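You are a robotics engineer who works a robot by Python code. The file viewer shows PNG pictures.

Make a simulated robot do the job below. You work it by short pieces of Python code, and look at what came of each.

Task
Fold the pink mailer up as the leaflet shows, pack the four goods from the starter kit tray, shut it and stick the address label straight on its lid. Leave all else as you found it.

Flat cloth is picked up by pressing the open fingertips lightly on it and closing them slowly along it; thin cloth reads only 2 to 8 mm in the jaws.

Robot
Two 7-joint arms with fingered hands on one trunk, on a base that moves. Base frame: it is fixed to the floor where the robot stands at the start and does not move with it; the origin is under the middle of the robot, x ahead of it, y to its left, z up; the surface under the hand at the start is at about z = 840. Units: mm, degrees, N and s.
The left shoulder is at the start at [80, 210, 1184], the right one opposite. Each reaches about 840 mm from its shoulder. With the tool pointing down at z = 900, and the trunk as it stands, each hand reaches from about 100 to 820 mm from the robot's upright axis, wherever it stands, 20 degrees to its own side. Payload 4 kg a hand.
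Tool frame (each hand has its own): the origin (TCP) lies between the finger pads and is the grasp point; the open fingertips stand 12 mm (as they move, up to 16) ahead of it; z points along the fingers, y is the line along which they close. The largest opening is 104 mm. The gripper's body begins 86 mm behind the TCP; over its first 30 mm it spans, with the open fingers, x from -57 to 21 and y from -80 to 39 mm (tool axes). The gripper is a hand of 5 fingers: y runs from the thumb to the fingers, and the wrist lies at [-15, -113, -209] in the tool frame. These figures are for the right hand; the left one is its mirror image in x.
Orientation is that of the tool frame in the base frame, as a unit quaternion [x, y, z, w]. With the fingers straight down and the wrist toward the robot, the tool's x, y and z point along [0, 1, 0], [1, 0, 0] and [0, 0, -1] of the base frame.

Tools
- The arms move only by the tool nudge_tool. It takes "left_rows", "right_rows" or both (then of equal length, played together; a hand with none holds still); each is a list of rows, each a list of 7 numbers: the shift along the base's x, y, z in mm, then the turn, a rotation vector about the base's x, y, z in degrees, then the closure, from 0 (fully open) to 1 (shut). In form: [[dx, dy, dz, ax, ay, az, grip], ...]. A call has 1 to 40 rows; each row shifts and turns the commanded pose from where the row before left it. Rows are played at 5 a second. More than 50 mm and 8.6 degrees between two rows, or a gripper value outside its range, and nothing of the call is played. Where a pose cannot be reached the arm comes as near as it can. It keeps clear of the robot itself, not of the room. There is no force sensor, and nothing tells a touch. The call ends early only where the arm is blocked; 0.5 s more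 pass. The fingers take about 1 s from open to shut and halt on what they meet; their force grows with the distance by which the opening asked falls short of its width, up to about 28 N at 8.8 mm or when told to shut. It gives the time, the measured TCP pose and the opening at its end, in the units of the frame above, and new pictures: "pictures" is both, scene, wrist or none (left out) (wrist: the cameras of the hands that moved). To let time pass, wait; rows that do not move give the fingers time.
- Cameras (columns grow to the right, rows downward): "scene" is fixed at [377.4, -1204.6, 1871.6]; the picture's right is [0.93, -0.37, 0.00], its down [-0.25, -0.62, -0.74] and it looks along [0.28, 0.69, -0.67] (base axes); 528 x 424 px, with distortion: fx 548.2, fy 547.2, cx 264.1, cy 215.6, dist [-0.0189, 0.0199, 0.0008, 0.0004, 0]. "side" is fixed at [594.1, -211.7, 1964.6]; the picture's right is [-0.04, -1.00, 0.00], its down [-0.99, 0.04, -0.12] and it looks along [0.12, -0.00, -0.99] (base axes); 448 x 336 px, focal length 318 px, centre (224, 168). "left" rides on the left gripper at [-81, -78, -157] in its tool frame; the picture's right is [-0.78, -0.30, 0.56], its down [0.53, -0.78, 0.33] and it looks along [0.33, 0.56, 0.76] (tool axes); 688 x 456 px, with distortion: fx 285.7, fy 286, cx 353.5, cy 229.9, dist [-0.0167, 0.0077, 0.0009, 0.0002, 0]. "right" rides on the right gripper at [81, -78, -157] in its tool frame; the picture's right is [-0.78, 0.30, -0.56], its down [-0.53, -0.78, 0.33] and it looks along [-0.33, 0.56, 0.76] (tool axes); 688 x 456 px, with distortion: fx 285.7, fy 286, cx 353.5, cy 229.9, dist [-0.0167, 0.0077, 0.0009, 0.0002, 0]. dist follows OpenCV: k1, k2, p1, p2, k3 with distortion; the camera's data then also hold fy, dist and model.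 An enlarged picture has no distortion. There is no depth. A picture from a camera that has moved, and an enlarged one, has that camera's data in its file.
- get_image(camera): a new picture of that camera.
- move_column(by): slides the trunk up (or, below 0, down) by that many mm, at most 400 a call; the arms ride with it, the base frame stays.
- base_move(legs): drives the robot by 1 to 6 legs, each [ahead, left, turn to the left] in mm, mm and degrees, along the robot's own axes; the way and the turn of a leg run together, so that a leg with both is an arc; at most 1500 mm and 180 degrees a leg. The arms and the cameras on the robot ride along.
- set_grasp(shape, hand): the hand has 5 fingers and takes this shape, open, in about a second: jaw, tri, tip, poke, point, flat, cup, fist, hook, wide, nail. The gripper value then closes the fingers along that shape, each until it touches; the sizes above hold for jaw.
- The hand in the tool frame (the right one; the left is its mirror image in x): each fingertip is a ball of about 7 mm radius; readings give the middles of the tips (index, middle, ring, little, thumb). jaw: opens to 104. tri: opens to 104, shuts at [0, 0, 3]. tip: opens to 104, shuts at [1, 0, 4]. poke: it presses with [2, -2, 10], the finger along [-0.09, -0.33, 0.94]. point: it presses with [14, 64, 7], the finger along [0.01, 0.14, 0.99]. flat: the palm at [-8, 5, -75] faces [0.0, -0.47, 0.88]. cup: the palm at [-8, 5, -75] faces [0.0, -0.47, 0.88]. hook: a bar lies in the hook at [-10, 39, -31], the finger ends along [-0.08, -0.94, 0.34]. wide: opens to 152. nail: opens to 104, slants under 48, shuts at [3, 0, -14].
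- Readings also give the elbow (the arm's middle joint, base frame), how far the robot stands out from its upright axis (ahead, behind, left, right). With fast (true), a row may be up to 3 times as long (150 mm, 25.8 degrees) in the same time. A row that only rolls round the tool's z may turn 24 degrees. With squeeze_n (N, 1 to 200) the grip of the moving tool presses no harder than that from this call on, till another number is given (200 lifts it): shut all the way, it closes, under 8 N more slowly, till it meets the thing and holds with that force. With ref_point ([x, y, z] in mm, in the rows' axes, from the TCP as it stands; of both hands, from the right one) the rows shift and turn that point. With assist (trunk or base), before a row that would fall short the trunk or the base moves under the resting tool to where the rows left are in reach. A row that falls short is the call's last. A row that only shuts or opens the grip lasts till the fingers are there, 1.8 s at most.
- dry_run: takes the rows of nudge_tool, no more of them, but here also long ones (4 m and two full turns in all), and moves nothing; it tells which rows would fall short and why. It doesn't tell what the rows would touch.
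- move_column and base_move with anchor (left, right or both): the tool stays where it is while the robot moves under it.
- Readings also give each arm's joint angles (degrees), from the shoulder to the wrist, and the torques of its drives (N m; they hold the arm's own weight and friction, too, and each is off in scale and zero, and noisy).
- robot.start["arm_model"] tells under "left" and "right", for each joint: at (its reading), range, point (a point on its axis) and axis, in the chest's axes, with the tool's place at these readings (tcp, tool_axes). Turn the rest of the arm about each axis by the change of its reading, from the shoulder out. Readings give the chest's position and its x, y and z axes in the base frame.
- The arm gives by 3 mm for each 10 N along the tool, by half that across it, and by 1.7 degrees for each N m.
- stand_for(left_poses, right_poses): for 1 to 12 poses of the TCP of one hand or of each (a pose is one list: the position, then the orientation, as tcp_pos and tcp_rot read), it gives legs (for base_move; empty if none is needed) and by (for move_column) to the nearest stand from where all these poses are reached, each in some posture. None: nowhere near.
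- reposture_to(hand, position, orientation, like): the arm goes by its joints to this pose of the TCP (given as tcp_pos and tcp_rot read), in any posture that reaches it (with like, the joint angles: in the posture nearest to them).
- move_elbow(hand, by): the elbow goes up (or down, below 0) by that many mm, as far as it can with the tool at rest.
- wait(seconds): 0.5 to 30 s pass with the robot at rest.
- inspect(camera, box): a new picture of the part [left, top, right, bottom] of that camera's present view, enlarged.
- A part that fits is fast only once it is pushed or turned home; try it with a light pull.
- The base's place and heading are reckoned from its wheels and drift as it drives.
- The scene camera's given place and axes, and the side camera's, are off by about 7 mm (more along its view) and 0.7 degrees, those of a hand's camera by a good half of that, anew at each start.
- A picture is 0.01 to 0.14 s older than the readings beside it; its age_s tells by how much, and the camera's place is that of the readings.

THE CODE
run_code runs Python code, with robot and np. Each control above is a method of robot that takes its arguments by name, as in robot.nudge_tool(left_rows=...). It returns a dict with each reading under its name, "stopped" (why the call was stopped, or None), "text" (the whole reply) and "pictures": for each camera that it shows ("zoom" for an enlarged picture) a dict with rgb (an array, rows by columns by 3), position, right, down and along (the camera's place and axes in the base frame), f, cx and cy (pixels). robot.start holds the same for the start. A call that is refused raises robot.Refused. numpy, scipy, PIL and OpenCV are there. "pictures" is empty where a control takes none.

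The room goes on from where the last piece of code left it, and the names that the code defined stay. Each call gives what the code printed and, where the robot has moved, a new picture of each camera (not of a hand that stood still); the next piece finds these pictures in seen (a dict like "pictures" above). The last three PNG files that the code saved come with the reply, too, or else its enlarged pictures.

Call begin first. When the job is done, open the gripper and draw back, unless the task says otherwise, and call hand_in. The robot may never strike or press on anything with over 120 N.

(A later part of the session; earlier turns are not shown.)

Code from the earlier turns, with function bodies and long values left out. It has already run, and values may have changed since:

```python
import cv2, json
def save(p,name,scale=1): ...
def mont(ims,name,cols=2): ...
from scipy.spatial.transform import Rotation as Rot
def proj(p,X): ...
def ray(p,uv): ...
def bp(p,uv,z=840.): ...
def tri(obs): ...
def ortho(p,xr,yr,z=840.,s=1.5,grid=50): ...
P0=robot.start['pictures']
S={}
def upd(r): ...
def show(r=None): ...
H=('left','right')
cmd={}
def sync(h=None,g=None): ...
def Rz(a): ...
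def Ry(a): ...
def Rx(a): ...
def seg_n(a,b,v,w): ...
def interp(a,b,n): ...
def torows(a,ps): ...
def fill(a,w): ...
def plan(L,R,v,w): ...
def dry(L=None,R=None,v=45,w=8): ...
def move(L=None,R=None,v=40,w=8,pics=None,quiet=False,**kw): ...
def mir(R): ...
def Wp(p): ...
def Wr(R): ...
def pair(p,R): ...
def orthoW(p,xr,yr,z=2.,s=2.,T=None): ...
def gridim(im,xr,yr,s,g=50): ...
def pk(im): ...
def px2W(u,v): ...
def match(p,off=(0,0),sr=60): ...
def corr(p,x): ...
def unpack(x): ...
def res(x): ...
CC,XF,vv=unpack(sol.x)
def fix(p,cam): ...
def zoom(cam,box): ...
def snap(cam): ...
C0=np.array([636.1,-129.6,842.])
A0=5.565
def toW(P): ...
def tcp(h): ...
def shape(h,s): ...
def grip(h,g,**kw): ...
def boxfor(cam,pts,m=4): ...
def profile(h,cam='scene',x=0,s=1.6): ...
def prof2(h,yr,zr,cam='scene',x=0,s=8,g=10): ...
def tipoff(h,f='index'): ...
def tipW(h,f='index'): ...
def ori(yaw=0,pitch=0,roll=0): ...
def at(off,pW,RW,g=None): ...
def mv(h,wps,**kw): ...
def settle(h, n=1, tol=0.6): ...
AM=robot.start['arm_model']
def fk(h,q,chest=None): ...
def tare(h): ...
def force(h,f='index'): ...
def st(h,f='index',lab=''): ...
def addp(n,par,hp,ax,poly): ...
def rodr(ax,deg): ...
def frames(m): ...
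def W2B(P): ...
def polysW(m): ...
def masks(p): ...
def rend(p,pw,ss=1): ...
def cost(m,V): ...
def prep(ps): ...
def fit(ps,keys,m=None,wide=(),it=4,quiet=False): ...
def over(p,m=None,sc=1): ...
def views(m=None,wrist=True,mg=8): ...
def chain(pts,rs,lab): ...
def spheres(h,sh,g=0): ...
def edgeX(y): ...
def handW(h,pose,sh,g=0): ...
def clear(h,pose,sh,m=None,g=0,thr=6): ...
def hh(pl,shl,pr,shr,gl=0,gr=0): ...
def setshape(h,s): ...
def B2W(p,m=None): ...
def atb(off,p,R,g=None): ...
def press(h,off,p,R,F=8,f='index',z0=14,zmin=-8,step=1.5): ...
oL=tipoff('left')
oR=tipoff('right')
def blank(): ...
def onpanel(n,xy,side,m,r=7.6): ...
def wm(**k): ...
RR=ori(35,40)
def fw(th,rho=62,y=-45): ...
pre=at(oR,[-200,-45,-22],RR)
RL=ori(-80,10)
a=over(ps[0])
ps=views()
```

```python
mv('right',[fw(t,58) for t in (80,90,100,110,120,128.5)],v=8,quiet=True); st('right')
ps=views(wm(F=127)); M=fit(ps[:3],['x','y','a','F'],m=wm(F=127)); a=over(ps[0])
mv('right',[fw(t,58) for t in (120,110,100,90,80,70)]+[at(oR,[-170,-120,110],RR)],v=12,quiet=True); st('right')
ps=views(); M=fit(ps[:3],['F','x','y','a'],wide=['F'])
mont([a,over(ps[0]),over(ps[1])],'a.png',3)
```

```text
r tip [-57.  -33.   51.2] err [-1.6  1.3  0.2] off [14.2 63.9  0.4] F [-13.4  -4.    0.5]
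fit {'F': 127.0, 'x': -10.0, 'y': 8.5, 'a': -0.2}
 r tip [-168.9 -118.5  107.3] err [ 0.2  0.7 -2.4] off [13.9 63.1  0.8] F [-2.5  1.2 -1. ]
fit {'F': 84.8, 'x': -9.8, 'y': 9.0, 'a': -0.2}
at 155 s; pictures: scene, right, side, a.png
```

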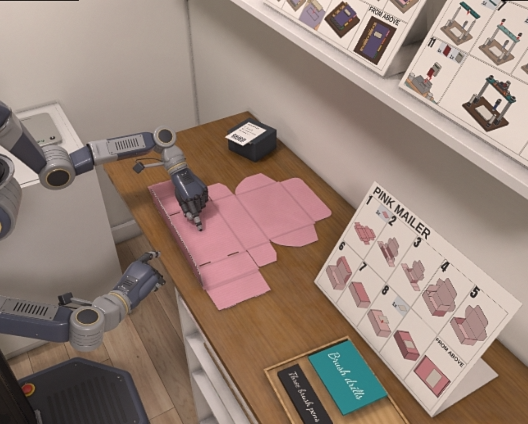

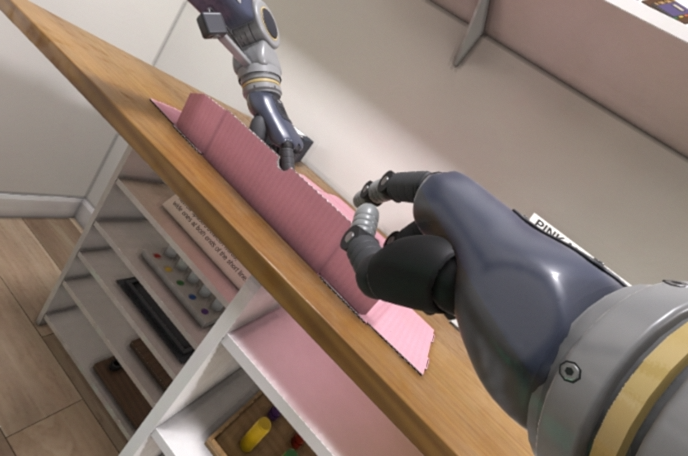

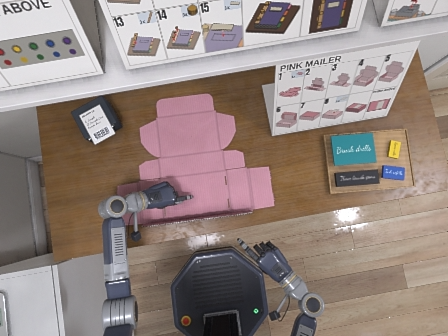

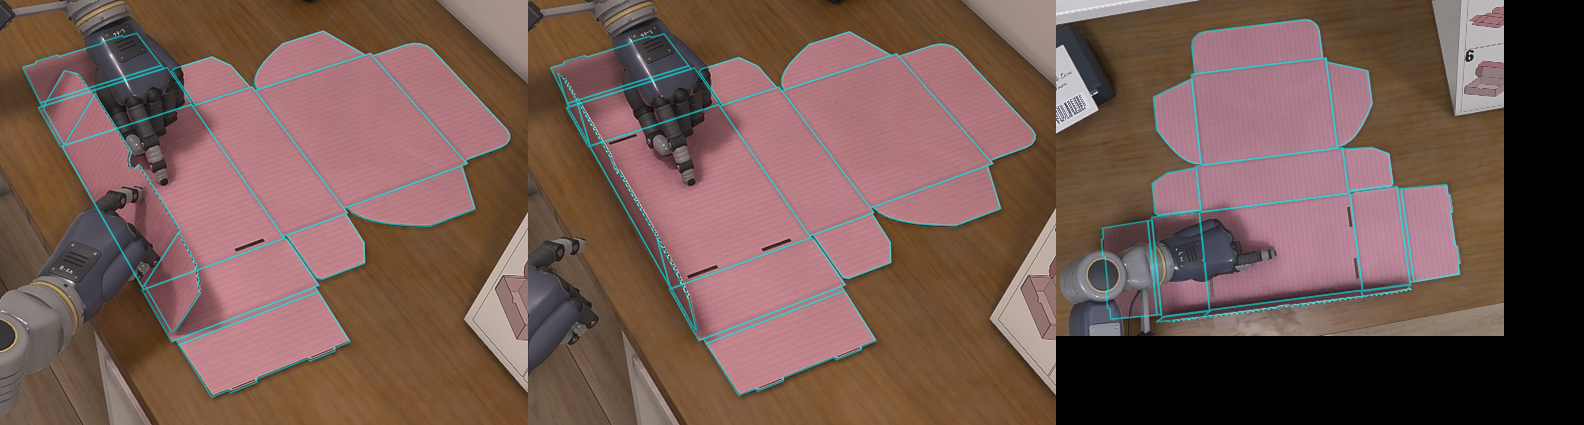

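```python
mv('right',[fw(70,58)],v=30,quiet=True)
mv('right',[fw(t,58) for t in (80,90,100,110,120,128,133.5)],v=10,quiet=True); st('right')
ps=views(wm(F=132)); M=fit(ps[:3],['x','y','a','F'],m=wm(F=132))
mv('right',[fw(t,58) for t in (120,110,100,90,80,70)]+[at(oR,[-170,-120,110],RR)],v=12,quiet=True)
ps=views(); M=fit(ps[:3],['F','x','y','a'],wide=['F'])
move(L=[atb(oL,[0,15,40],RL),atb(oL,[0,60,130],RL),at(oL,[-20,200,170],ori(-40,10))],R=[at(oR,[-150,-140,130],RR),at(oR,[-80,-180,170],ori(40,20)),at(oR,[-20,-200,170],ori(40,10))])
ps=views(); M=fit(ps,['F','x','y','a'])
mont([over(p) for p in ps],'a.png',2)
```

```text
right err [ 1.3  2.9 -0.5] [0.  0.1 0.3] w 0.1 J [  17  -26   -8   96   88  -42 -104] elz 1023
 r tip [-52.3 -34.6  50.2] err [-1.4  0.1  1.5] off [14.2 63.8  0. ] F [-14.4  -4.6   1.7]
fit {'F': 132.2, 'x': -10.2, 'y': 9.2, 'a': -0.2}
fit {'F': 91.2, 'x': -10.2, 'y': 8.8, 'a': -0.2}
left err [-4.   3.  -0.3] [-0.1  0.2 -0.2] w 0.1 J [ 32  23  -6 103  45 -98 -48] elz 996
right err [-0.7  0.  -0.4] [0.2 0.4 0.1] w 95.9 J [   9   24   22  103   36 -104  -55] elz 1001
fit {'F': 93.5, 'x': -9.2, 'y': 9.2, 'a': -0.2}
at 166 s; pictures: scene, right, left, side, a.png
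```

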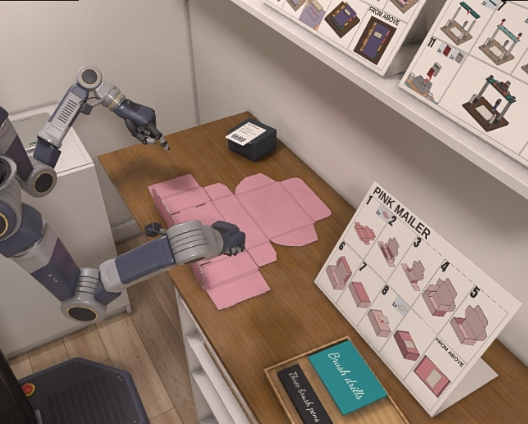

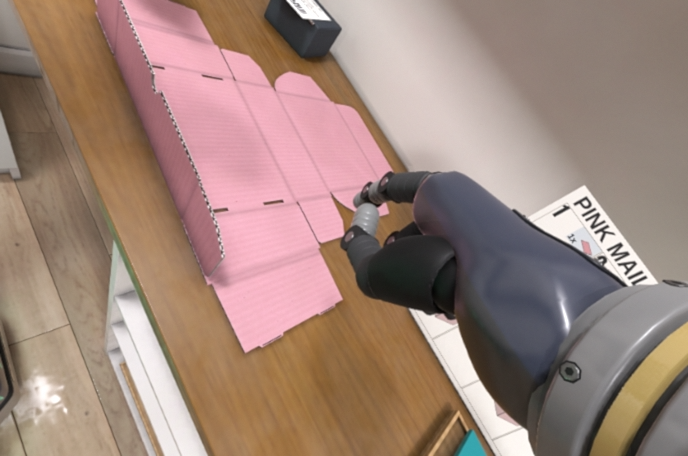

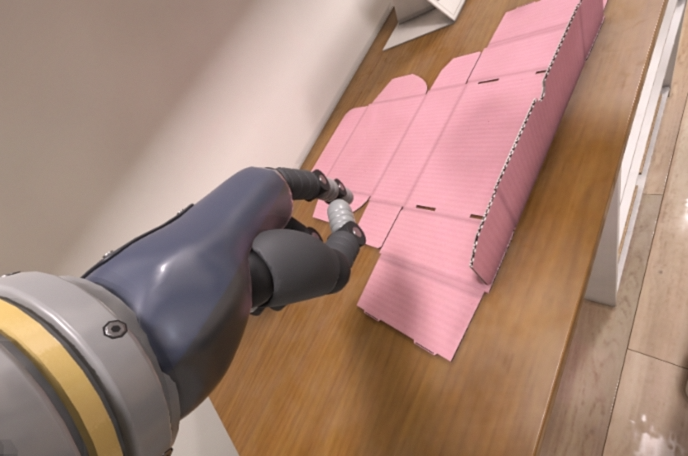

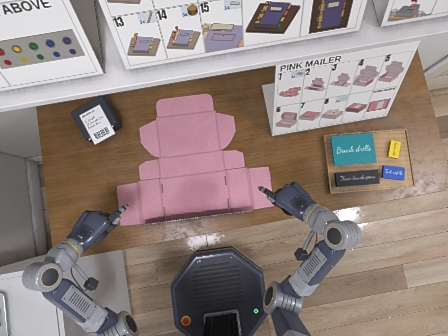

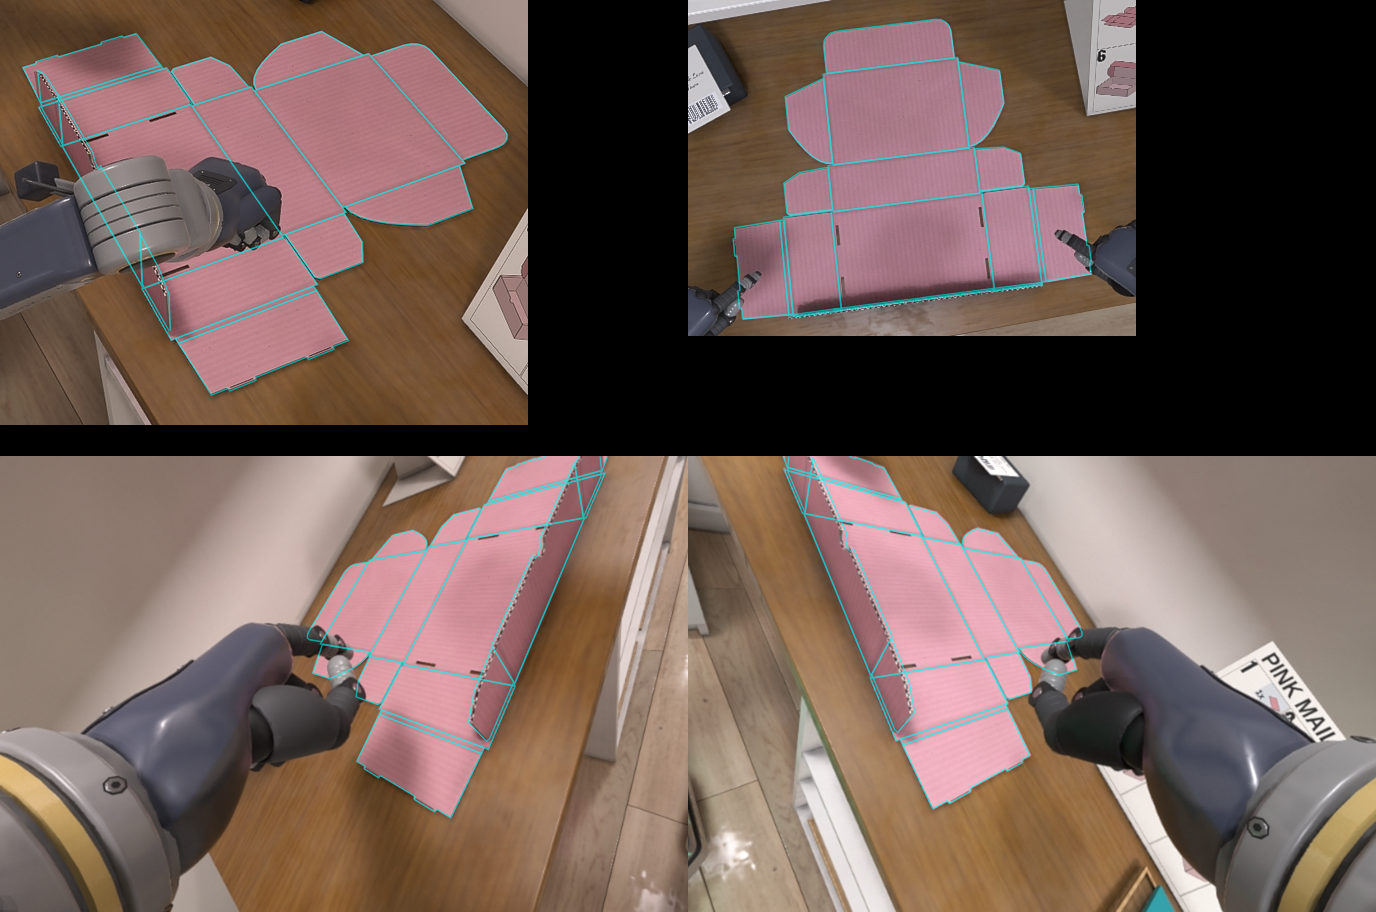

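```python
M['F']=91.5;M['x']=-10
# obstacles: dispenser, leaflet, shelf
zs=zoom('side',[60,90,135,147]); zc=zoom('scene',[215,110,290,170])
lab=[((118,150),(236,88)),((236,87),(361,143)),((327,256),(196,252)),((208,321),(70,191))]
LAB=[]
for a,b in lab:
    X,e=tri([(zs,a),(zc,b)]); LAB.append(toW(X)); print(np.round(toW(X),1),e)
sd=fix(P0['side'],'side'); sc=fix(P0['scene'],'scene')
for nm,a,b in [('leaf bl',(272,136),(314,283)),('leaf tl',(276,65),(376,181)),('leaf br',(390,120),(432,417)),('leaf tr',(420,41),(521,304))]:
    X,e=tri([(sd,a),(sc,b)]); print(nm,np.round(toW(X)),e)
def plane(p,a,b): n=np.cross(ray(p,a),ray(p,b)); return n/np.linalg.norm(n)
n1=plane(sd,(0,103),(270,65))
for uv in [(300,45),(500,150)]:
    d=ray(sc,uv); t=((sd['position']-sc['position'])@n1)/(d@n1); print('shelf',np.round(toW(sc['position']+t*d)))
print('wall',np.round(toW(bp(sc,(300,165),841))),np.round(toW(bp(sc,(249,112),841))), 'chest',np.round(toW(S['chest position'])))
def fkc(h,q):
    m=AM[h]; Rm=np.eye(3); t=np.zeros(3); pts=[];axs=[]
    for i in range(7):
        a=np.array(m['axis'][i]); p=np.array(m['point'][i]); pts.append(Rm@p+t); axs.append(Rm@a)
        Ri=rodr(a/np.linalg.norm(a),q[i]-m['at'][i]); t=Rm@(p-Ri@p)+t; Rm=Rm@Ri
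    return Rm@np.array(m['tcp'])+t,Rm@np.array(m['tool_axes']).T,np.array(pts),np.array(axs)
def ik(h,pose,q0,dch=(0,0,0),it=60):
    Cx=np.array(S['chest axes']).T; c=np.array(S['chest position'])+Rz(A0).apply(dch)
    P=Cx.T@(pose[0]-c); Rt=Cx.T@pose[1].as_matrix(); q=np.array(q0,float); lo,hi=np.array(AM[h]['range']).T
    for _ in range(it):
        p,R,pts,axs=fkc(h,q); e=np.r_[P-p,200*cv2.Rodrigues(Rt@R.T)[0].ravel()]
        if np.linalg.norm(e)<0.5: break
        J=np.r_[np.cross(axs,p-pts).T,200*axs.T]; w=np.ones(7)
        for k in range(2):
            dq=np.degrees(w*(J.T@np.linalg.solve((J*w)@J.T+100*np.eye(6),e)))
            w=np.where(((q>=hi-2)&(dq>0))|((q<=lo+2)&(dq<0)),0.001,w)
        q=np.clip(q+dq*min(1,10/max(abs(dq).max(),1e-9)),lo+1,hi-1)
    return q,np.linalg.norm(e),toW(c+Cx@pts[3])
fa=np.array([0,0.75,0.66]);fa/=np.linalg.norm(fa); fp=np.array([0,-fa[2],fa[1]])
def two(a_t,p_t,a,p):
    a=np.array(a,float)/np.linalg.norm(a); p=np.array(p,float)-a*np.dot(p,a); p/=np.linalg.norm(p)
    a_t=np.array(a_t,float)/np.linalg.norm(a_t); p_t=np.array(p_t,float)-a_t*np.dot(p_t,a_t); p_t/=np.linalg.norm(p_t)
    return Rot.from_matrix(np.stack([a,p,np.cross(a,p)],1)@np.stack([a_t,p_t,np.cross(a_t,p_t)],0))
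oPad=np.array([10,100,-12.])
def paddle(th,rho,y,slope,lead,m,roll=None):
    t=np.radians(th); d=np.array([np.cos(t),0,np.sin(t)]); n=np.array([-np.sin(t),0,np.cos(t)])
    tip=B2W(np.array([75.5,y,0])+rho*d-7.6*n,m)
    t=np.radians(th if roll is None else roll); d=np.array([np.cos(t),0,np.sin(t)]); n=np.array([-np.sin(t),0,np.cos(t)])
    s,l=np.radians([slope,lead]); a=(np.array([0,-1,0])*np.cos(s)-d*np.sin(s))*np.cos(l)+n*np.sin(l)
    return at(oPad,tip,Rz(m['a'])*two(fa,fp,a,n))
m2=wm(x=-50,y=-15)
for dch in [(0,0,-100),(80,0,-100),(80,0,0)]:
    q=S['left_joint angles']; print(dch)
    for th,rho,y,sl,ld in [(25,115,95,-10,-12),(35,115,90,0,-5),(50,110,80,10,5),(70,105,70,20,10),(90,100,60,25,12),(110,95,60,25,12),(132,90,60,30,12)]:
        ps_=paddle(th,rho,y,sl,ld,m2); q,e,el=ik('left',ps_,q,dch,it=150); mm=dict(m2,B=th)
        print(th,np.round(q).astype(int),round(e),np.round(el),clear('left',ps_,'flat',mm,thr=3) if dch[0]==0 else '')
blank()
```

```text
[303.9 356.1  74.7] [0.3 0.3]
[332.5 286.   75.4] [0.3 0.3]
[228.3 244.   73.7] [0.4 0.4]
[199.3 313.9  74. ] [0.2 0.2]
leaf bl [ 166. -289.    0.] [0.1 0.1]
leaf tl [ 317. -282.  262.] [1.9 1.9]
leaf br [ 171. -712.   22.] [6.2 6.2]
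leaf tr [ 333. -698.  264.] [0.1 0.1]
shelf [ 188. -139.  560.]
shelf [ 165. -674.  636.]
wall [388. 161.  -1.] [389. 530.  -1.] chest [-536.    1.  441.]
(0, 0, -100)
25 [ 15  62  20   3  71 -97  40] 6 [-212.  273.  183.] Dl/r1:-8 Dl/r2:-8 lid/r2:-7 Dl/i0:-7 Dl/m0:-4 Dl/i1:-4 Dl/m1:-2
35 [  16   64   21    3   67 -104   33] 34 [-206.  275.  193.] Dl/t2:-7 Dl/r2:-6 lid/r2:-6 Dl/r1:-5 Dl/i0:-2 eBl/l1:-1 eBl/l2:-1
50 [  15   68   22    3   59 -112   20] 57 [-196.  272.  209.] Dl/t2:-9 Dl/t1:-8 lid/r2:-4 eBl/l2:-3 Dl/l2:-2 Dl/r2:-1 lid/m2:0
70 [  12   73   12    3   55 -114    2] 42 [-183.  265.  237.] Dl/t1:-8 Dl/t0:-7 Dl/l2:-4 Dl/t2:-3 lid/r2:-3 B/l2:0 lid/m2:0
90 [  17   69  -43   21  102 -114   -5] 0 [-199.  304.  222.] Dl/t1:-5 Dl/t0:-3 Dl/l2:-3 lid/r2:-3 B/l2:-2 lid/l2:-1 Dl/t2:-1
110 [  31   54  -44   57   97 -104   -7] 0 [-265.  345.  154.] Dl/t1:-5 Dl/t0:-4 B/l2:-3 lid/r2:-3 eBl/l2:-2 Dl/l2:-1 Dl/t2:-1
132 [ 44  39 -49  85  82 -95 -14] 0 [-341.  347.  101.] Dl/t1:-5 Dl/t0:-4 B/l2:-3 eBl/l2:-3 lid/r2:-3 B/r2:-2 Dl/l2:-1
(80, 0, -100)
25 [   9   38   21   44   78 -106   57] 0 [-209.  232.   94.] 
35 [  15   51   12   23   79 -114   39] 0 [-165.  264.  137.] 
50 [  21   65  -87   12  163 -114   17] 11 [-133.  330.  215.] 
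70 [  26   72  -92   27  156 -111    4] 0 [-132.  354.  249.] 
90 [ 41  76 -95  58 147 -92  -3] 0 [-172.  417.  270.] 
110 [ 55  74 -96  81 136 -76 -12] 0 [-229.  459.  262.] 
132 [  69   72 -103  103  119  -56  -18] 0 [-296.  487.  254.] 
(80, 0, 0)
25 [  18   49   17    5   71 -101   29] 0 [-175.  270.  229.] 
35 [  18   53   16    3   66 -107   20] 23 [-161.  276.  245.] 
50 [  16   57   14    3   60 -114    7] 40 [-147.  274.  261.] 
70 [  12   62    1    3   59 -114  -11] 24 [-130.  266.  282.] 
90 [  23   45  -30   45   84 -114   -5] 0 [-199.  299.  217.] 
110 [  33   30  -33   70   76 -110  -15] 0 [-272.  295.  173.] 
132 [  45   11  -35   92   60 -103  -32] 0 [-358.  249.  143.]
at 166 s; pictures: none, as the robot has not moved
```

```python
def obst(h,pose,sh,g=0):
    P,r,l=handW(h,pose,sh,g); o=[]
    c=np.array([[190,320],[222,232],[262,222],[375,268],[330,385],[205,340]],np.float32)
    d=np.array([np.hypot(max(0,-cv2.pointPolygonTest(c,(float(p[0]),float(p[1])),True)),max(0,p[2]-76)) for p in P])-r
    if d.min()<25: o.append(f'disp/{l[d.argmin()]}:{d.min():.0f}')
    n=np.array([-262,151.]);n/=np.linalg.norm(n); dd=(P[:,[0,2]]-[166,0])@n
    d=np.hypot(np.maximum(0,dd),np.maximum(0,P[:,1]+282))-r
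    if d.min()<25: o.append(f'leaf/{l[d.argmin()]}:{d.min():.0f}')
    d=388-P[:,0]-r
    if d.min()<25: o.append(f'wall:{d.min():.0f}')
    return ' '.join(o)
def bw(th,rho,y,yaw,pitch,roll=0,m=None,r=7.6):
    m=m or M; t=np.radians(th); d=np.array([np.cos(t),0,np.sin(t)]); n=np.array([-np.sin(t),0,np.cos(t)])
    return at(oL,B2W(np.array([75.5,y,0])+rho*d-r*n,m),Rz(m['a'])*ori(yaw,pitch,roll))
m2=wm(x=-50,y=-5)
for dch in [(0,0,-100),(0,0,-50),(60,0,-50)]:
    q=S['left_joint angles']; print(dch)
    for a in [(25,100,112,-65,40),(40,100,110,-70,40),(55,100,108,-78,38),(70,100,105,-85,35),(82,100,105,-88,35),(60,95,90,-90,25,-20),(80,90,60,-95,22,-10),(100,85,50,-95,20),(132,80,50,-90,20)]:
        ps_=bw(*a,m=m2); q,e,el=ik('left',ps_,q,dch,it=150); mm=dict(m2,B=a[0])
        print(a,np.round(q).astype(int),round(e),np.round(el),clear('left',ps_,'point',mm,thr=3)+obst('left',ps_,'point') if dch[2]==-100 else '')
    q=S['right_joint angles']
    for x,z,pi in [(-86,50,-8),(-126,50,-8),(-155,40,25)]:
        ps_=at(np.zeros(3),[x,-50,z],ori(0,pi)); q,e,el=ik('right',ps_,q,dch,it=150); print(np.round(q).astype(int),round(e),np.round(el))
```

```text
(0, 0, -100)
(25, 100, 112, -65, 40) [  18   51   -2   25   81  -79 -102] 0 [-250.  279.  136.] Dl/i2:-7 eBl/t2:0 lid/i2:0 Dl/i1:0 Dl/m1:1 eBl/t1:1 Dl/m0:3
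(40, 100, 110, -70, 40) [  18   53   -3   25   80  -84 -101] 0 [-242.  283.  146.] Dl/i2:-6 Dl/m0:-2 Dl/i1:-2 lid/i2:-0 Dl/t2:1 Dl/m1:1
(55, 100, 108, -78, 38) [  18   59   -5   20   79  -91 -102] 0 [-224.  289.  171.] Dl/i2:-8 Dl/i1:-6 Dl/m0:-5 Dl/t2:-3 lid/i2:-0 Dl/i0:3
(70, 100, 105, -85, 35) [  17   62   -8   20   78  -97 -101] 0 [-217.  291.  183.] Dl/i1:-9 Dl/i0:-8 Dl/t2:-7 Dl/i2:-4 lid/i2:-1 Dl/m0:1
(82, 100, 105, -88, 35) [  18   60   -8   26   78 -101  -99] 0 [-224.  291.  173.] Dl/t2:-6 Dl/i0:-4 Dl/i1:-2 Dl/i2:-1 lid/i2:0
(60, 95, 90, -90, 25, -20) [ 11  75 -14   3  70 -99 -96] 47 [-181.  270.  244.] Dl/palm0:-3 Dl/t2:-1 Dl/i1:-0 lid/i1:-0 lid/i2:-0 Dl/i0:-0
(80, 90, 60, -95, 22, -10) [   8   76  -14    3   69 -100 -100] 10 [-176.  254.  250.] lid/i2:0 lid/t2:1
(100, 85, 50, -95, 20) [  12   57  -14   42   69 -101  -88] 0 [-226.  266.  161.] lid/i2:0 lid/t2:2
(132, 80, 50, -90, 20) [  16   43  -13   62   68 -101  -80] 0 [-278.  267.  108.] lid/i2:1
[ -28   25    2  106  -13 -104   20] 0 [-362. -157.   61.]
[ -30   20    1  113  -15 -107   22] 0 [-387. -166.   52.]
[-40 -14 -10 125 -48 -68  49] 0 [-527. -269.   54.]
(0, 0, -50)
(25, 100, 112, -65, 40) [  17   58   -1    3   83  -77 -118] 2 [-228.  283.  213.] 
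(40, 100, 110, -70, 40) [  17   60   -2    3   82  -82 -116] 0 [-221.  286.  224.] 
(55, 100, 108, -78, 38) [  17   63   -5    3   79  -88 -114] 3 [-212.  289.  238.] 
(70, 100, 105, -85, 35) [  16   66   -7    3   76  -93 -113] 1 [-205.  288.  251.] 
(82, 100, 105, -88, 35) [  17   62   -8   11   76  -97 -110] 0 [-215.  289.  234.] 
(60, 95, 90, -90, 25, -20) [  11   71  -12    3   68  -94 -100] 56 [-189.  268.  274.] 
(80, 90, 60, -95, 22, -10) [   8   72  -13    3   67  -96 -104] 18 [-184.  253.  278.] 
(100, 85, 50, -95, 20) [ 11  55 -12  36  67 -98 -95] 0 [-231.  261.  202.] 
(132, 80, 50, -90, 20) [ 15  40 -12  56  65 -97 -87] 0 [-288.  261.  149.] 
[-28  19   2 102 -13 -95  22] 0 [-391. -172.  100.]
[-30  13   1 110 -14 -97  25] 0 [-419. -185.   94.]
[-39 -18 -10 117 -52 -60  58] 0 [-543. -281.  111.]
(60, 0, -50)
(25, 100, 112, -65, 40) [  21   37   -4   39   82  -80 -103] 0 [-248.  271.  139.] 
(40, 100, 110, -70, 40) [  22   39   -5   40   81  -86 -101] 0 [-240.  276.  144.] 
(55, 100, 108, -78, 38) [  22   43   -8   39   80  -93 -100] 0 [-224.  285.  158.] 
(70, 100, 105, -85, 35) [ 22  45 -10  41  78 -98 -98] 0 [-217.  289.  165.] 
(82, 100, 105, -88, 35) [  22   44  -11   44   78 -102  -96] 0 [-223.  289.  160.] 
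(60, 95, 90, -90, 25, -20) [  12   69  -17    3   72 -102 -101] 20 [-134.  272.  264.] 
(80, 90, 60, -95, 22, -10) [  13   57  -18   29   72 -103  -93] 0 [-165.  270.  212.] 
(100, 85, 50, -95, 20) [  17   42  -18   59   70 -101  -86] 0 [-224.  272.  154.] 
(132, 80, 50, -90, 20) [  21   29  -18   74   67 -100  -82] 0 [-281.  264.  120.] 
[-30  10  -2 113 -15 -98  27] 0 [-372. -194.   92.]
[-32   4  -5 120 -17 -99  31] 0 [-399. -210.   90.]
[-43 -26 -17 121 -63 -66  68] 0 [-504. -316.  130.]
at 166 s; pictures: none, as the robot has not moved
```

```python
DR=[np.eye(3),np.zeros(3)]
def fix(p,cam):
    q=corr(p,CC[cam]); q['cam']=cam
    if cam not in H:
        q['position']=DR[0]@q['position']+DR[1]
        for k in('right','down','along'): q[k]=DR[0]@q[k]
    return q
def apply_drift(m0,m1):
    # the blank read m0 before and m1 after, though it did not move
    global C0,A0,DR
    da=m1['a']-m0['a']; Rm=rodr([0,0,1],da); p0=W2B([m0['x'],m0['y'],0]); p1=W2B([m1['x'],m1['y'],0]); t=p1-Rm@p0
    DR=[Rm@DR[0],Rm@DR[1]+t]; C0=Rm@C0+t; A0+=da; print('drift',np.round(p1-p0,1),round(da,2))
m0=fit([snap('left'),snap('right')],['x','y','a'])
upd(robot.base_move(legs=[[65,0,0]])); print(S['robot x, y, heading'],S['stopped']); upd(robot.wait(seconds=1)); sync()
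move(L=[at(oL,[-20,200,170],ori(-40,10))],R=[at(oR,[-20,-200,170],ori(40,10))])
m1=fit([snap('left'),snap('right')],['x','y','a'])
apply_drift(m0,m1)
move(L=[at(oL,[-20,230,220],ori(-40,10))],R=[at(oR,[-20,-230,220],ori(40,10))])
upd(robot.move_column(by=-50)); upd(robot.wait(seconds=0.5)); sync(); print(np.round(toW(S['chest position'])))
ps=views(); fit(ps[:2],['x','y','a']); fit(ps[2:],['x','y','a']); blank()
```

```text
fit {'F': 91.5, 'x': -8.8, 'y': 9.0, 'a': -0.2}
[163.3, -173.5, 5.6] None
left err [-1.6  0.5 -0.4] [-0.1 -0.1 -0.2] w 0.1 J [  36   13   -4  115   47 -104  -50] elz 983
right err [-1.6 -0.3  1.3] [0.2 0.  0.2] w 95.9 J [  11   14   25  115   42 -109  -55] elz 989
fit {'F': 91.5, 'x': -8.5, 'y': 7.5, 'a': -0.2}
drift [ 0.4 -1.5  0. ] 0.0
left err [2.1 0.1 2.2] [-0.1 -0.1 -0.2] w 0.1 J [  38   25   -1  114   52 -113  -45] elz 1000
right err [-2.5  2.2 -2.5] [0.2 0.1 0.2] w 95.9 J [  35   24    4  114   50 -115  -47] elz 1002
[-470.    3.  391.]
fit {'F': 91.5, 'x': -10.5, 'y': 9.0, 'a': -0.2}
fit {'F': 91.5, 'x': -9, 'y': 10.5, 'a': 0.1}
at 173 s; pictures: scene, right, left, side
```

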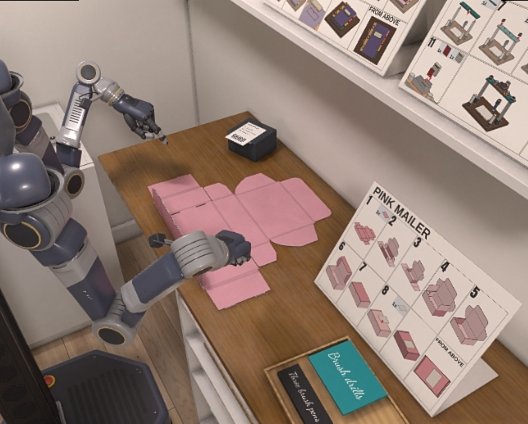

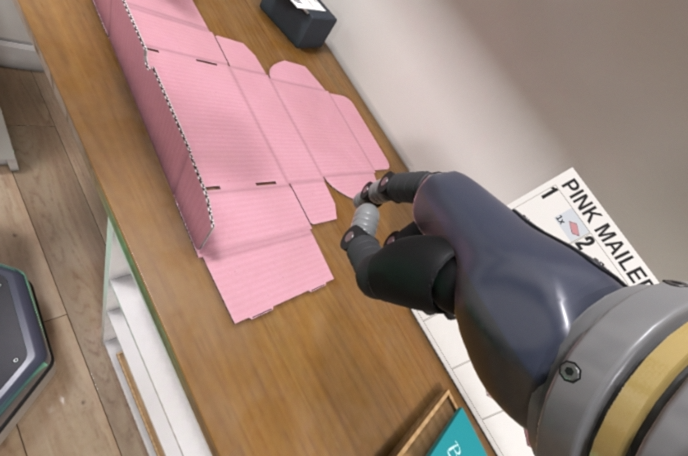

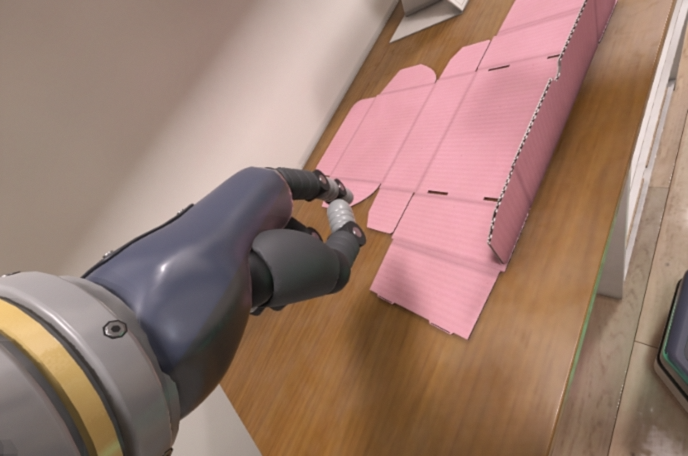

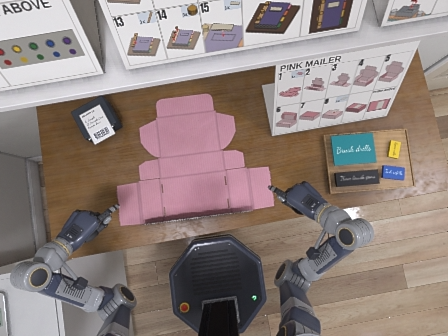

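```python
apply_drift({'x':-9,'y':9,'a':0},{'x':-9,'y':9.9,'a':0})
M.update(x=-10,y=9,a=-0.2)
print(setshape('right','jaw')); grip('right',0.55)
oJ=np.array([-3,-1.5,3.])
def fpin(z,pi,y=-45,g=None): return atb(oJ,[-75.5+z*np.cos(np.radians(180-M['F'])),y,z],ori(0,pi),g)
print(dry(R=[fpin(130,-5),fpin(48,-5)])[:100])
mv('right',[fpin(150,0),fpin(100,-5)]); print(settle('right'))
mv('right',[fpin(48,-5)],v=15); tare('right')
a=snap('right')['rgb']
grip('right',1,squeeze_n=20); print(S['right_width'],S['right_fingertips']); st('right')
ps=views(); M=fit(ps[:2],['x','y','a'])
p=toW(cmd['right'][0]+cmd['right'][1].apply(oJ))
mv('right',[at(oJ,p+[-35,-9,0],Rz(-0.2)*ori(0,-5))],v=5); st('right')
M['x']-=35;M['y']-=9
ps=views(); M=fit(ps[:2],['x','y','a']); mont([over(p) for p in ps[:2]],'a.png',2)
```

```text
drift [-0.1  0.9  0. ] 0
[[5.6, 57.6, 2.9], [-10.7, 59.1, 4.1], [-26.7, 59.5, 0.7], [-42.5, 53.8, -17.5], [0.3, -60.2, 2.1]]
every row is in reach
right fingertips at the last pose, as now bent (base frame): [[585.0, -162.0, 
right err [-1.  -0.8 -1.1] [-0.3  0.3  0.1] w 46.6 J [ -17   18  -22  118  -14 -109   32] elz 942
[-0.9 -0.8  0.5]
right err [-0.7  0.6  0.8] [ 0.1  0.1 -0.5] w 46.6 J [-16   9 -22 114 -16 -97  34] elz 935
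0.0 [[5.9, 5.3, 4.0], [-11.7, 5.1, 4.0], [-28.0, 3.7, 0.5], [-42.7, 3.6, -12.2], [1.1, -7.1, 2.4]]
 r tip [-78.3 -26.   47.5] err [-0.7  0.8  1. ] off [5.9 5.3 4. ] F [ 0.7  0.5 -0.6]
fit {'F': 91.5, 'x': -7, 'y': 5.2, 'a': -3.2}
right err [-0.5  3.7  0.4] [ 0.1 -0.  -0.5] w 0.0 J [-17   3 -24 120 -20 -98  35] elz 932
 r tip [-113.1  -30.8   47.2] err [-0.1  3.8  0.4] off [7.2 4.9 3.7] F [ 1.  -0.2  1. ]
fit {'F': 91.5, 'x': -39, 'y': -3.8, 'a': -5.6}
at 185 s; pictures: scene, right, side, a.png
```

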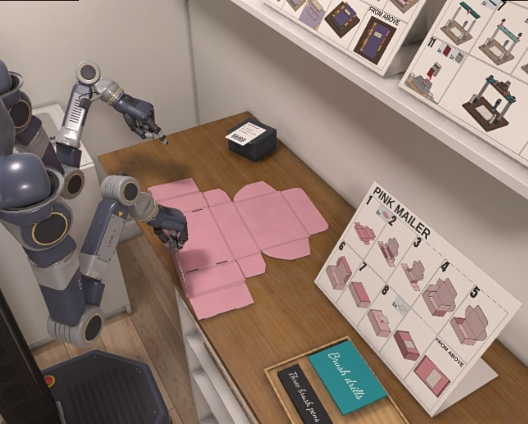

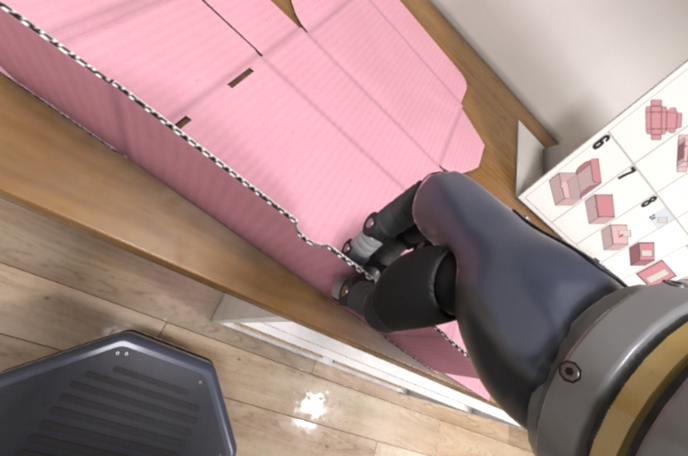

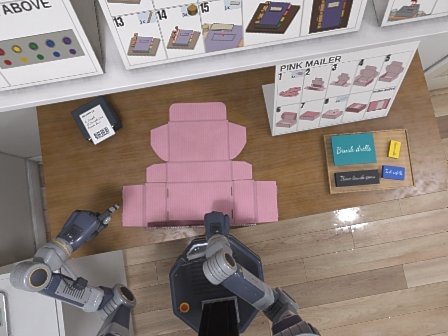

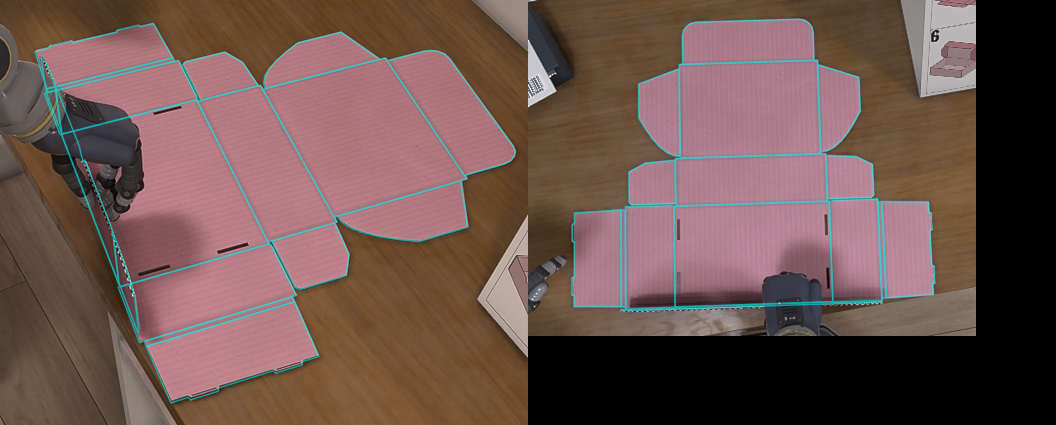

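```python
p=toW(cmd['right'][0]+cmd['right'][1].apply(oJ))
mv('right',[at(oJ,p+[-3,0,0],ori(9,-5))],v=5,w=1.5); st('right')
M['a']=2
ps=views(); M=fit(ps[:2],['x','y','a'])
def rot_about(pose,pW,axW,ang,dp=(0,0,0)):
    Rr=Rot.from_rotvec(Rz(A0).apply(axW)*np.radians(ang)); c=Wp(np.array(pW,float))
    return (c+Rr.apply(pose[0]-c)+Rz(A0).apply(dp),Rr*pose[1],None)
base_pose=list(cmd['right']); piv=B2W([-75.5,0,0]); axy=Rz(M['a']).apply([0,1,0])
wp=[rot_about(base_pose,piv,axy,-t,(0,0,-1.5)) for t in (0,10,20,30)]
print(dry(R=wp)[:200])
mv('right',wp,v=5,w=2); st('right')
def tiltm(m,t):
    m=dict(m); c=np.radians(t); v=Rz(M['a']).apply([-75.5*(1-np.cos(c)),0,75.5*np.sin(c)]); m['x']+=v[0]; m['y']+=v[1]; m['z']=v[2]; m['ry']=-t; return m
M0=dict(M)
mt=tiltm(M,12); mt['F']=74; mt['B']=-5
ps=views(mt); M=fit(ps[:3],['x','y','a',{'ry':-0.3,'z':0.39},'F','B','lid',{'B':1,'lid':-1}],m=mt); mont([over(p) for p in ps],'a.png',2)
```

```text
right err [-0.6  1.8 -0.2] [ 0.3 -0.1 -0.5] w 0.0 J [-15   0 -22 122 -15 -94  25] elz 932
 r tip [-116.4  -33.3   46.1] err [-0.4  1.9 -0.2] off [5.5 6.4 4.1] F [ 1.9 -1.1  0.8]
fit {'F': 91.5, 'x': -44.0, 'y': -3.8, 'a': -4.8}
every row is in reach
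right fingertips at the last pose, as now bent (base frame): [[501.0, -175.0, 884.0], [502.0, -192.0, 886.0], [500.0, -209.0, 890.0], [499.0, -223.0, 903.0], [490.0, -182.0, 880.
right err [0.7 1.9 2. ] [ 0.4 -0.3  0.3] w 0.0 J [-26 -28 -28 122 -62 -57  52] elz 978
 r tip [-139.8  -32.3   43.9] err [0.9 1.8 2. ] off [4.6 5.6 3.8] F [14.6  5.5 -2.5]
fit {'F': 71.0, 'B': -4.5, 'lid': 2.0, 'x': np.float64(-50.4), 'y': np.float64(-1.4), 'a': -2.6, 'z': np.float64(2.4), 'ry': -1.8}
at 190 s; pictures: scene, right, side, a.png
```

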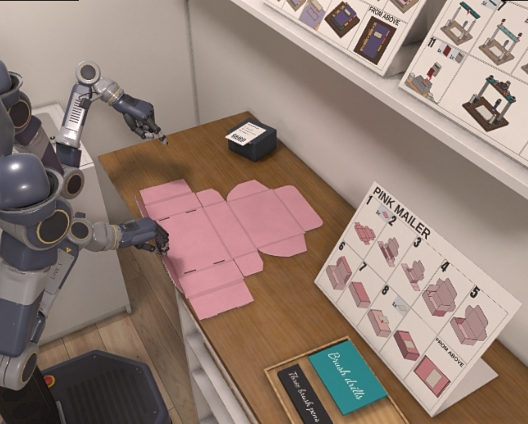

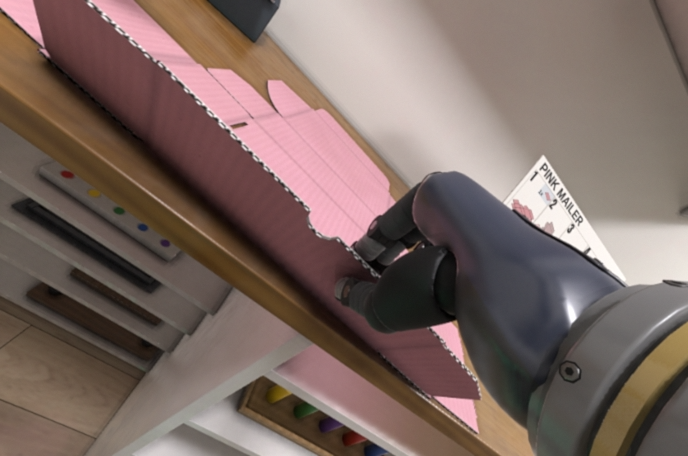

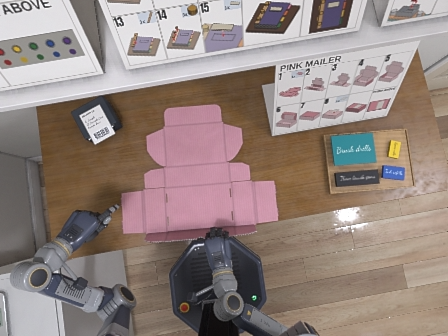

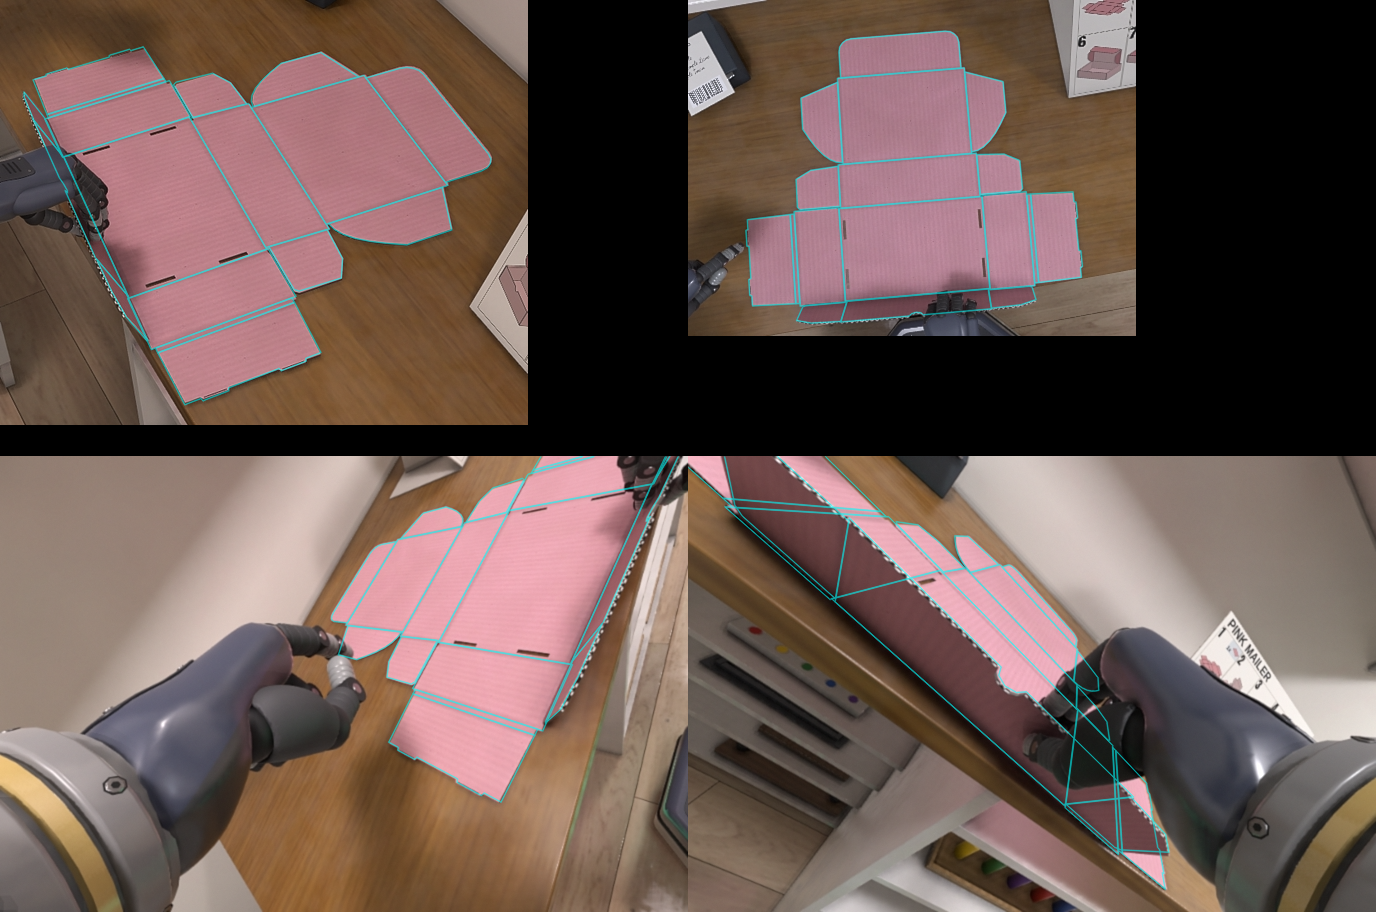

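```python
print(np.round(toW(cmd['right'][0]+cmd['right'][1].apply(oJ)),1), np.round(B2W([-75.5,-35,0]),1))
tare('right')
wp=[at(oJ,[-127-r_*np.cos(np.radians(t)),-45,r_*np.sin(np.radians(t))-1],ori(5,pi)) for t,r_,pi in [(70,40,25),(62,40,28),(54,40,31),(48,40,33)]]
print(dry(R=wp)[:200])
mv('right',wp,v=3,w=2); st('right')
mt=dict(M); mt.update(ry=-12,z=15,F=64,B=-5,lid=-2)
ps=views(mt); M=fit(ps[:3],['x','y','a',{'ry':-0.3,'z':0.39},'F','B','lid',{'B':1,'lid':-1}],m=mt); mont([over(p) for p in ps],'a.png',2)
```

```text
[-146.4  -42.7   40.5] [-127.4  -32.9    0. ]
every row is in reach
right fingertips at the last pose, as now bent (base frame): [[494.0, -180.0, 875.0], [495.0, -195.0, 874.0], [493.0, -212.0, 875.0], [489.0, -228.0, 886.0], [483.0, -186.0, 869.
right err [-0.9  3.1  6. ] [ 0.5 -0.2 -0. ] w 0.0 J [-28 -36 -26 117 -83 -47  78] elz 998
 r tip [-148.7  -33.7   38. ] err [-0.6  3.2  6. ] off [4.6 5.6 3.8] F [0.4 2.2 4.6]
fit {'F': 52.2, 'B': -8.5, 'lid': 5.0, 'x': np.float64(-44.9), 'y': np.float64(-4.9), 'a': -3.7, 'z': 3.4, 'ry': -3.1}
at 193 s; pictures: scene, right, side, a.png
```

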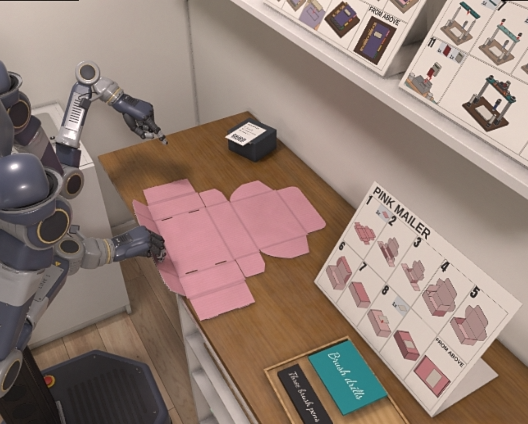

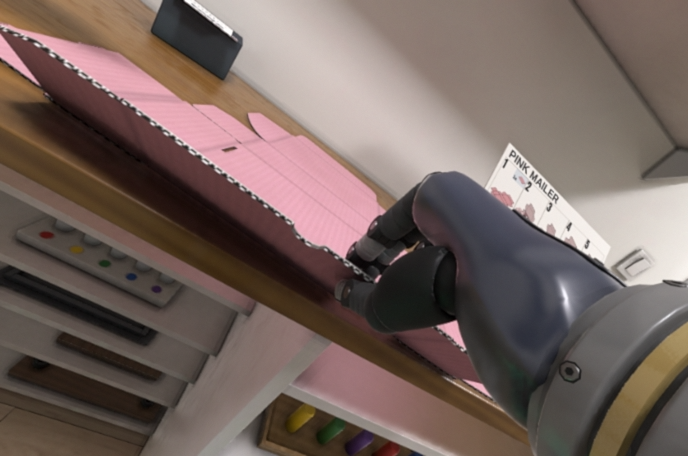

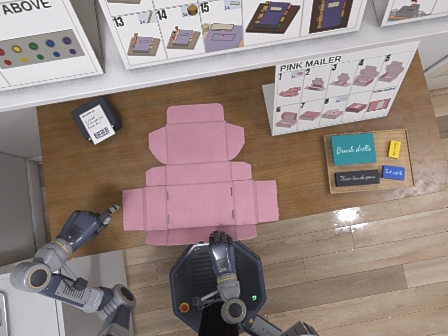

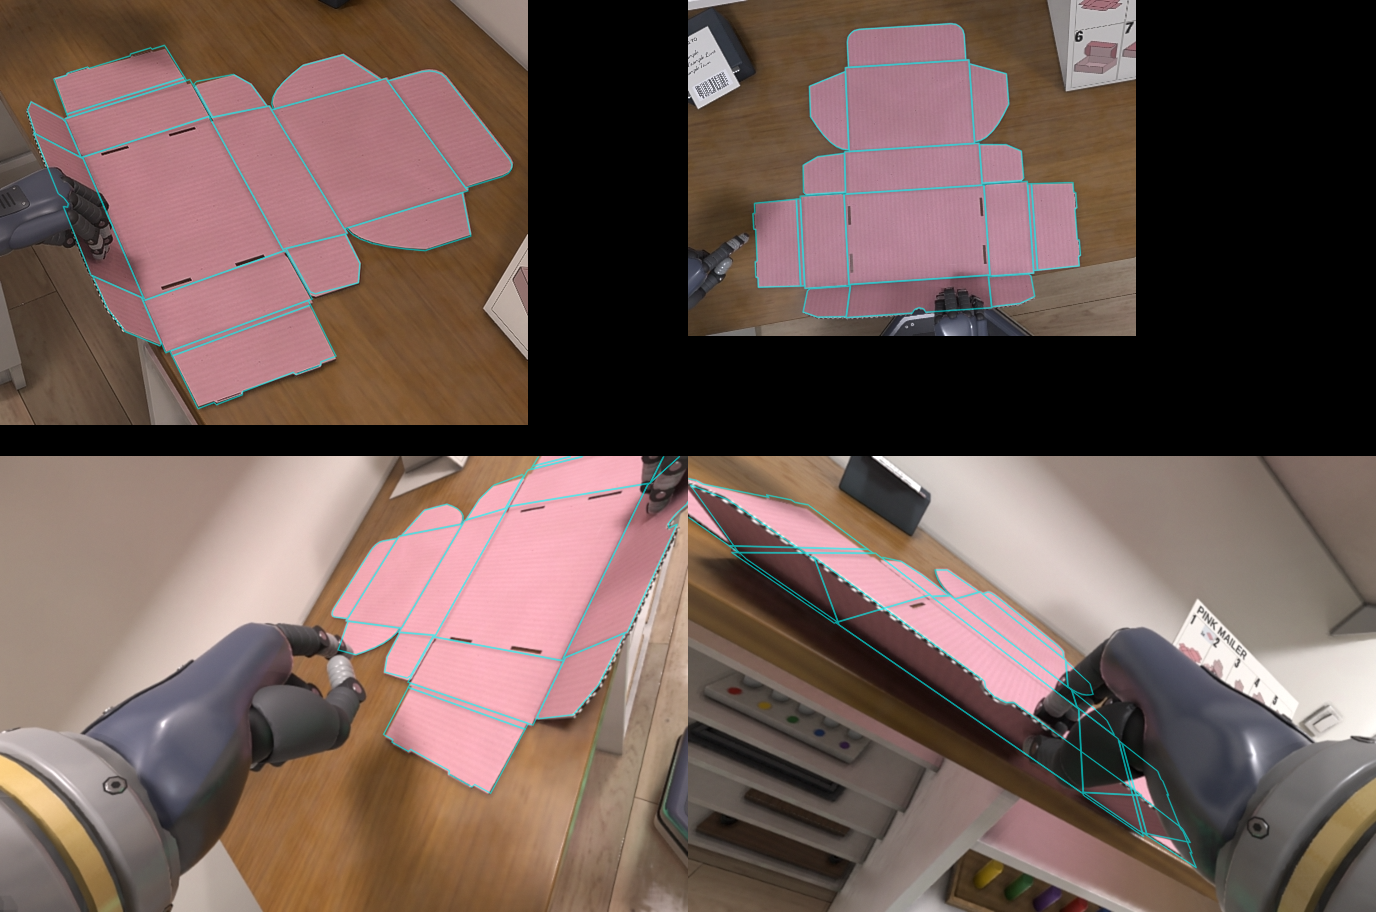

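```python
wp=[at(oJ,[-123-r_*np.cos(np.radians(t)),-45,r_*np.sin(np.radians(t))-1],ori(3,pi)) for t,r_,pi in [(55,43,28),(65,44,20),(78,45,10),(88,46,0)]]
mv('right',wp,v=4,w=3)
grip('right',0.55)
p=toW(cmd['right'][0]+cmd['right'][1].apply(oJ))
mv('right',[at(oJ,p+[0,0,70],ori(3,0)),at(oJ,[-90,-140,170],ori(25,5)),at(oJ,[-70,-240,180],ori(40,10))],v=25)
M.update(z=0,ry=0,B=0,lid=0,F=85)
ps=views(); M=fit(ps,['x','y','a','F']); mont([over(p) for p in ps],'a.png',2)
```

```text
right err [0.5 2.1 2.1] [ 0.3 -0.3 -0.5] w 0.0 J [-14  -4 -28 123 -24 -89  33] elz 934
right err [-0.   0.6  1.3] [ 0.3  0.3 -0.3] w 47.2 J [  36   24   -4  122   52 -115  -35] elz 952
fit {'F': 76, 'x': np.float64(-38.9), 'y': np.float64(-4.4), 'a': -3.7}
at 200 s; pictures: scene, right, side, a.png
```

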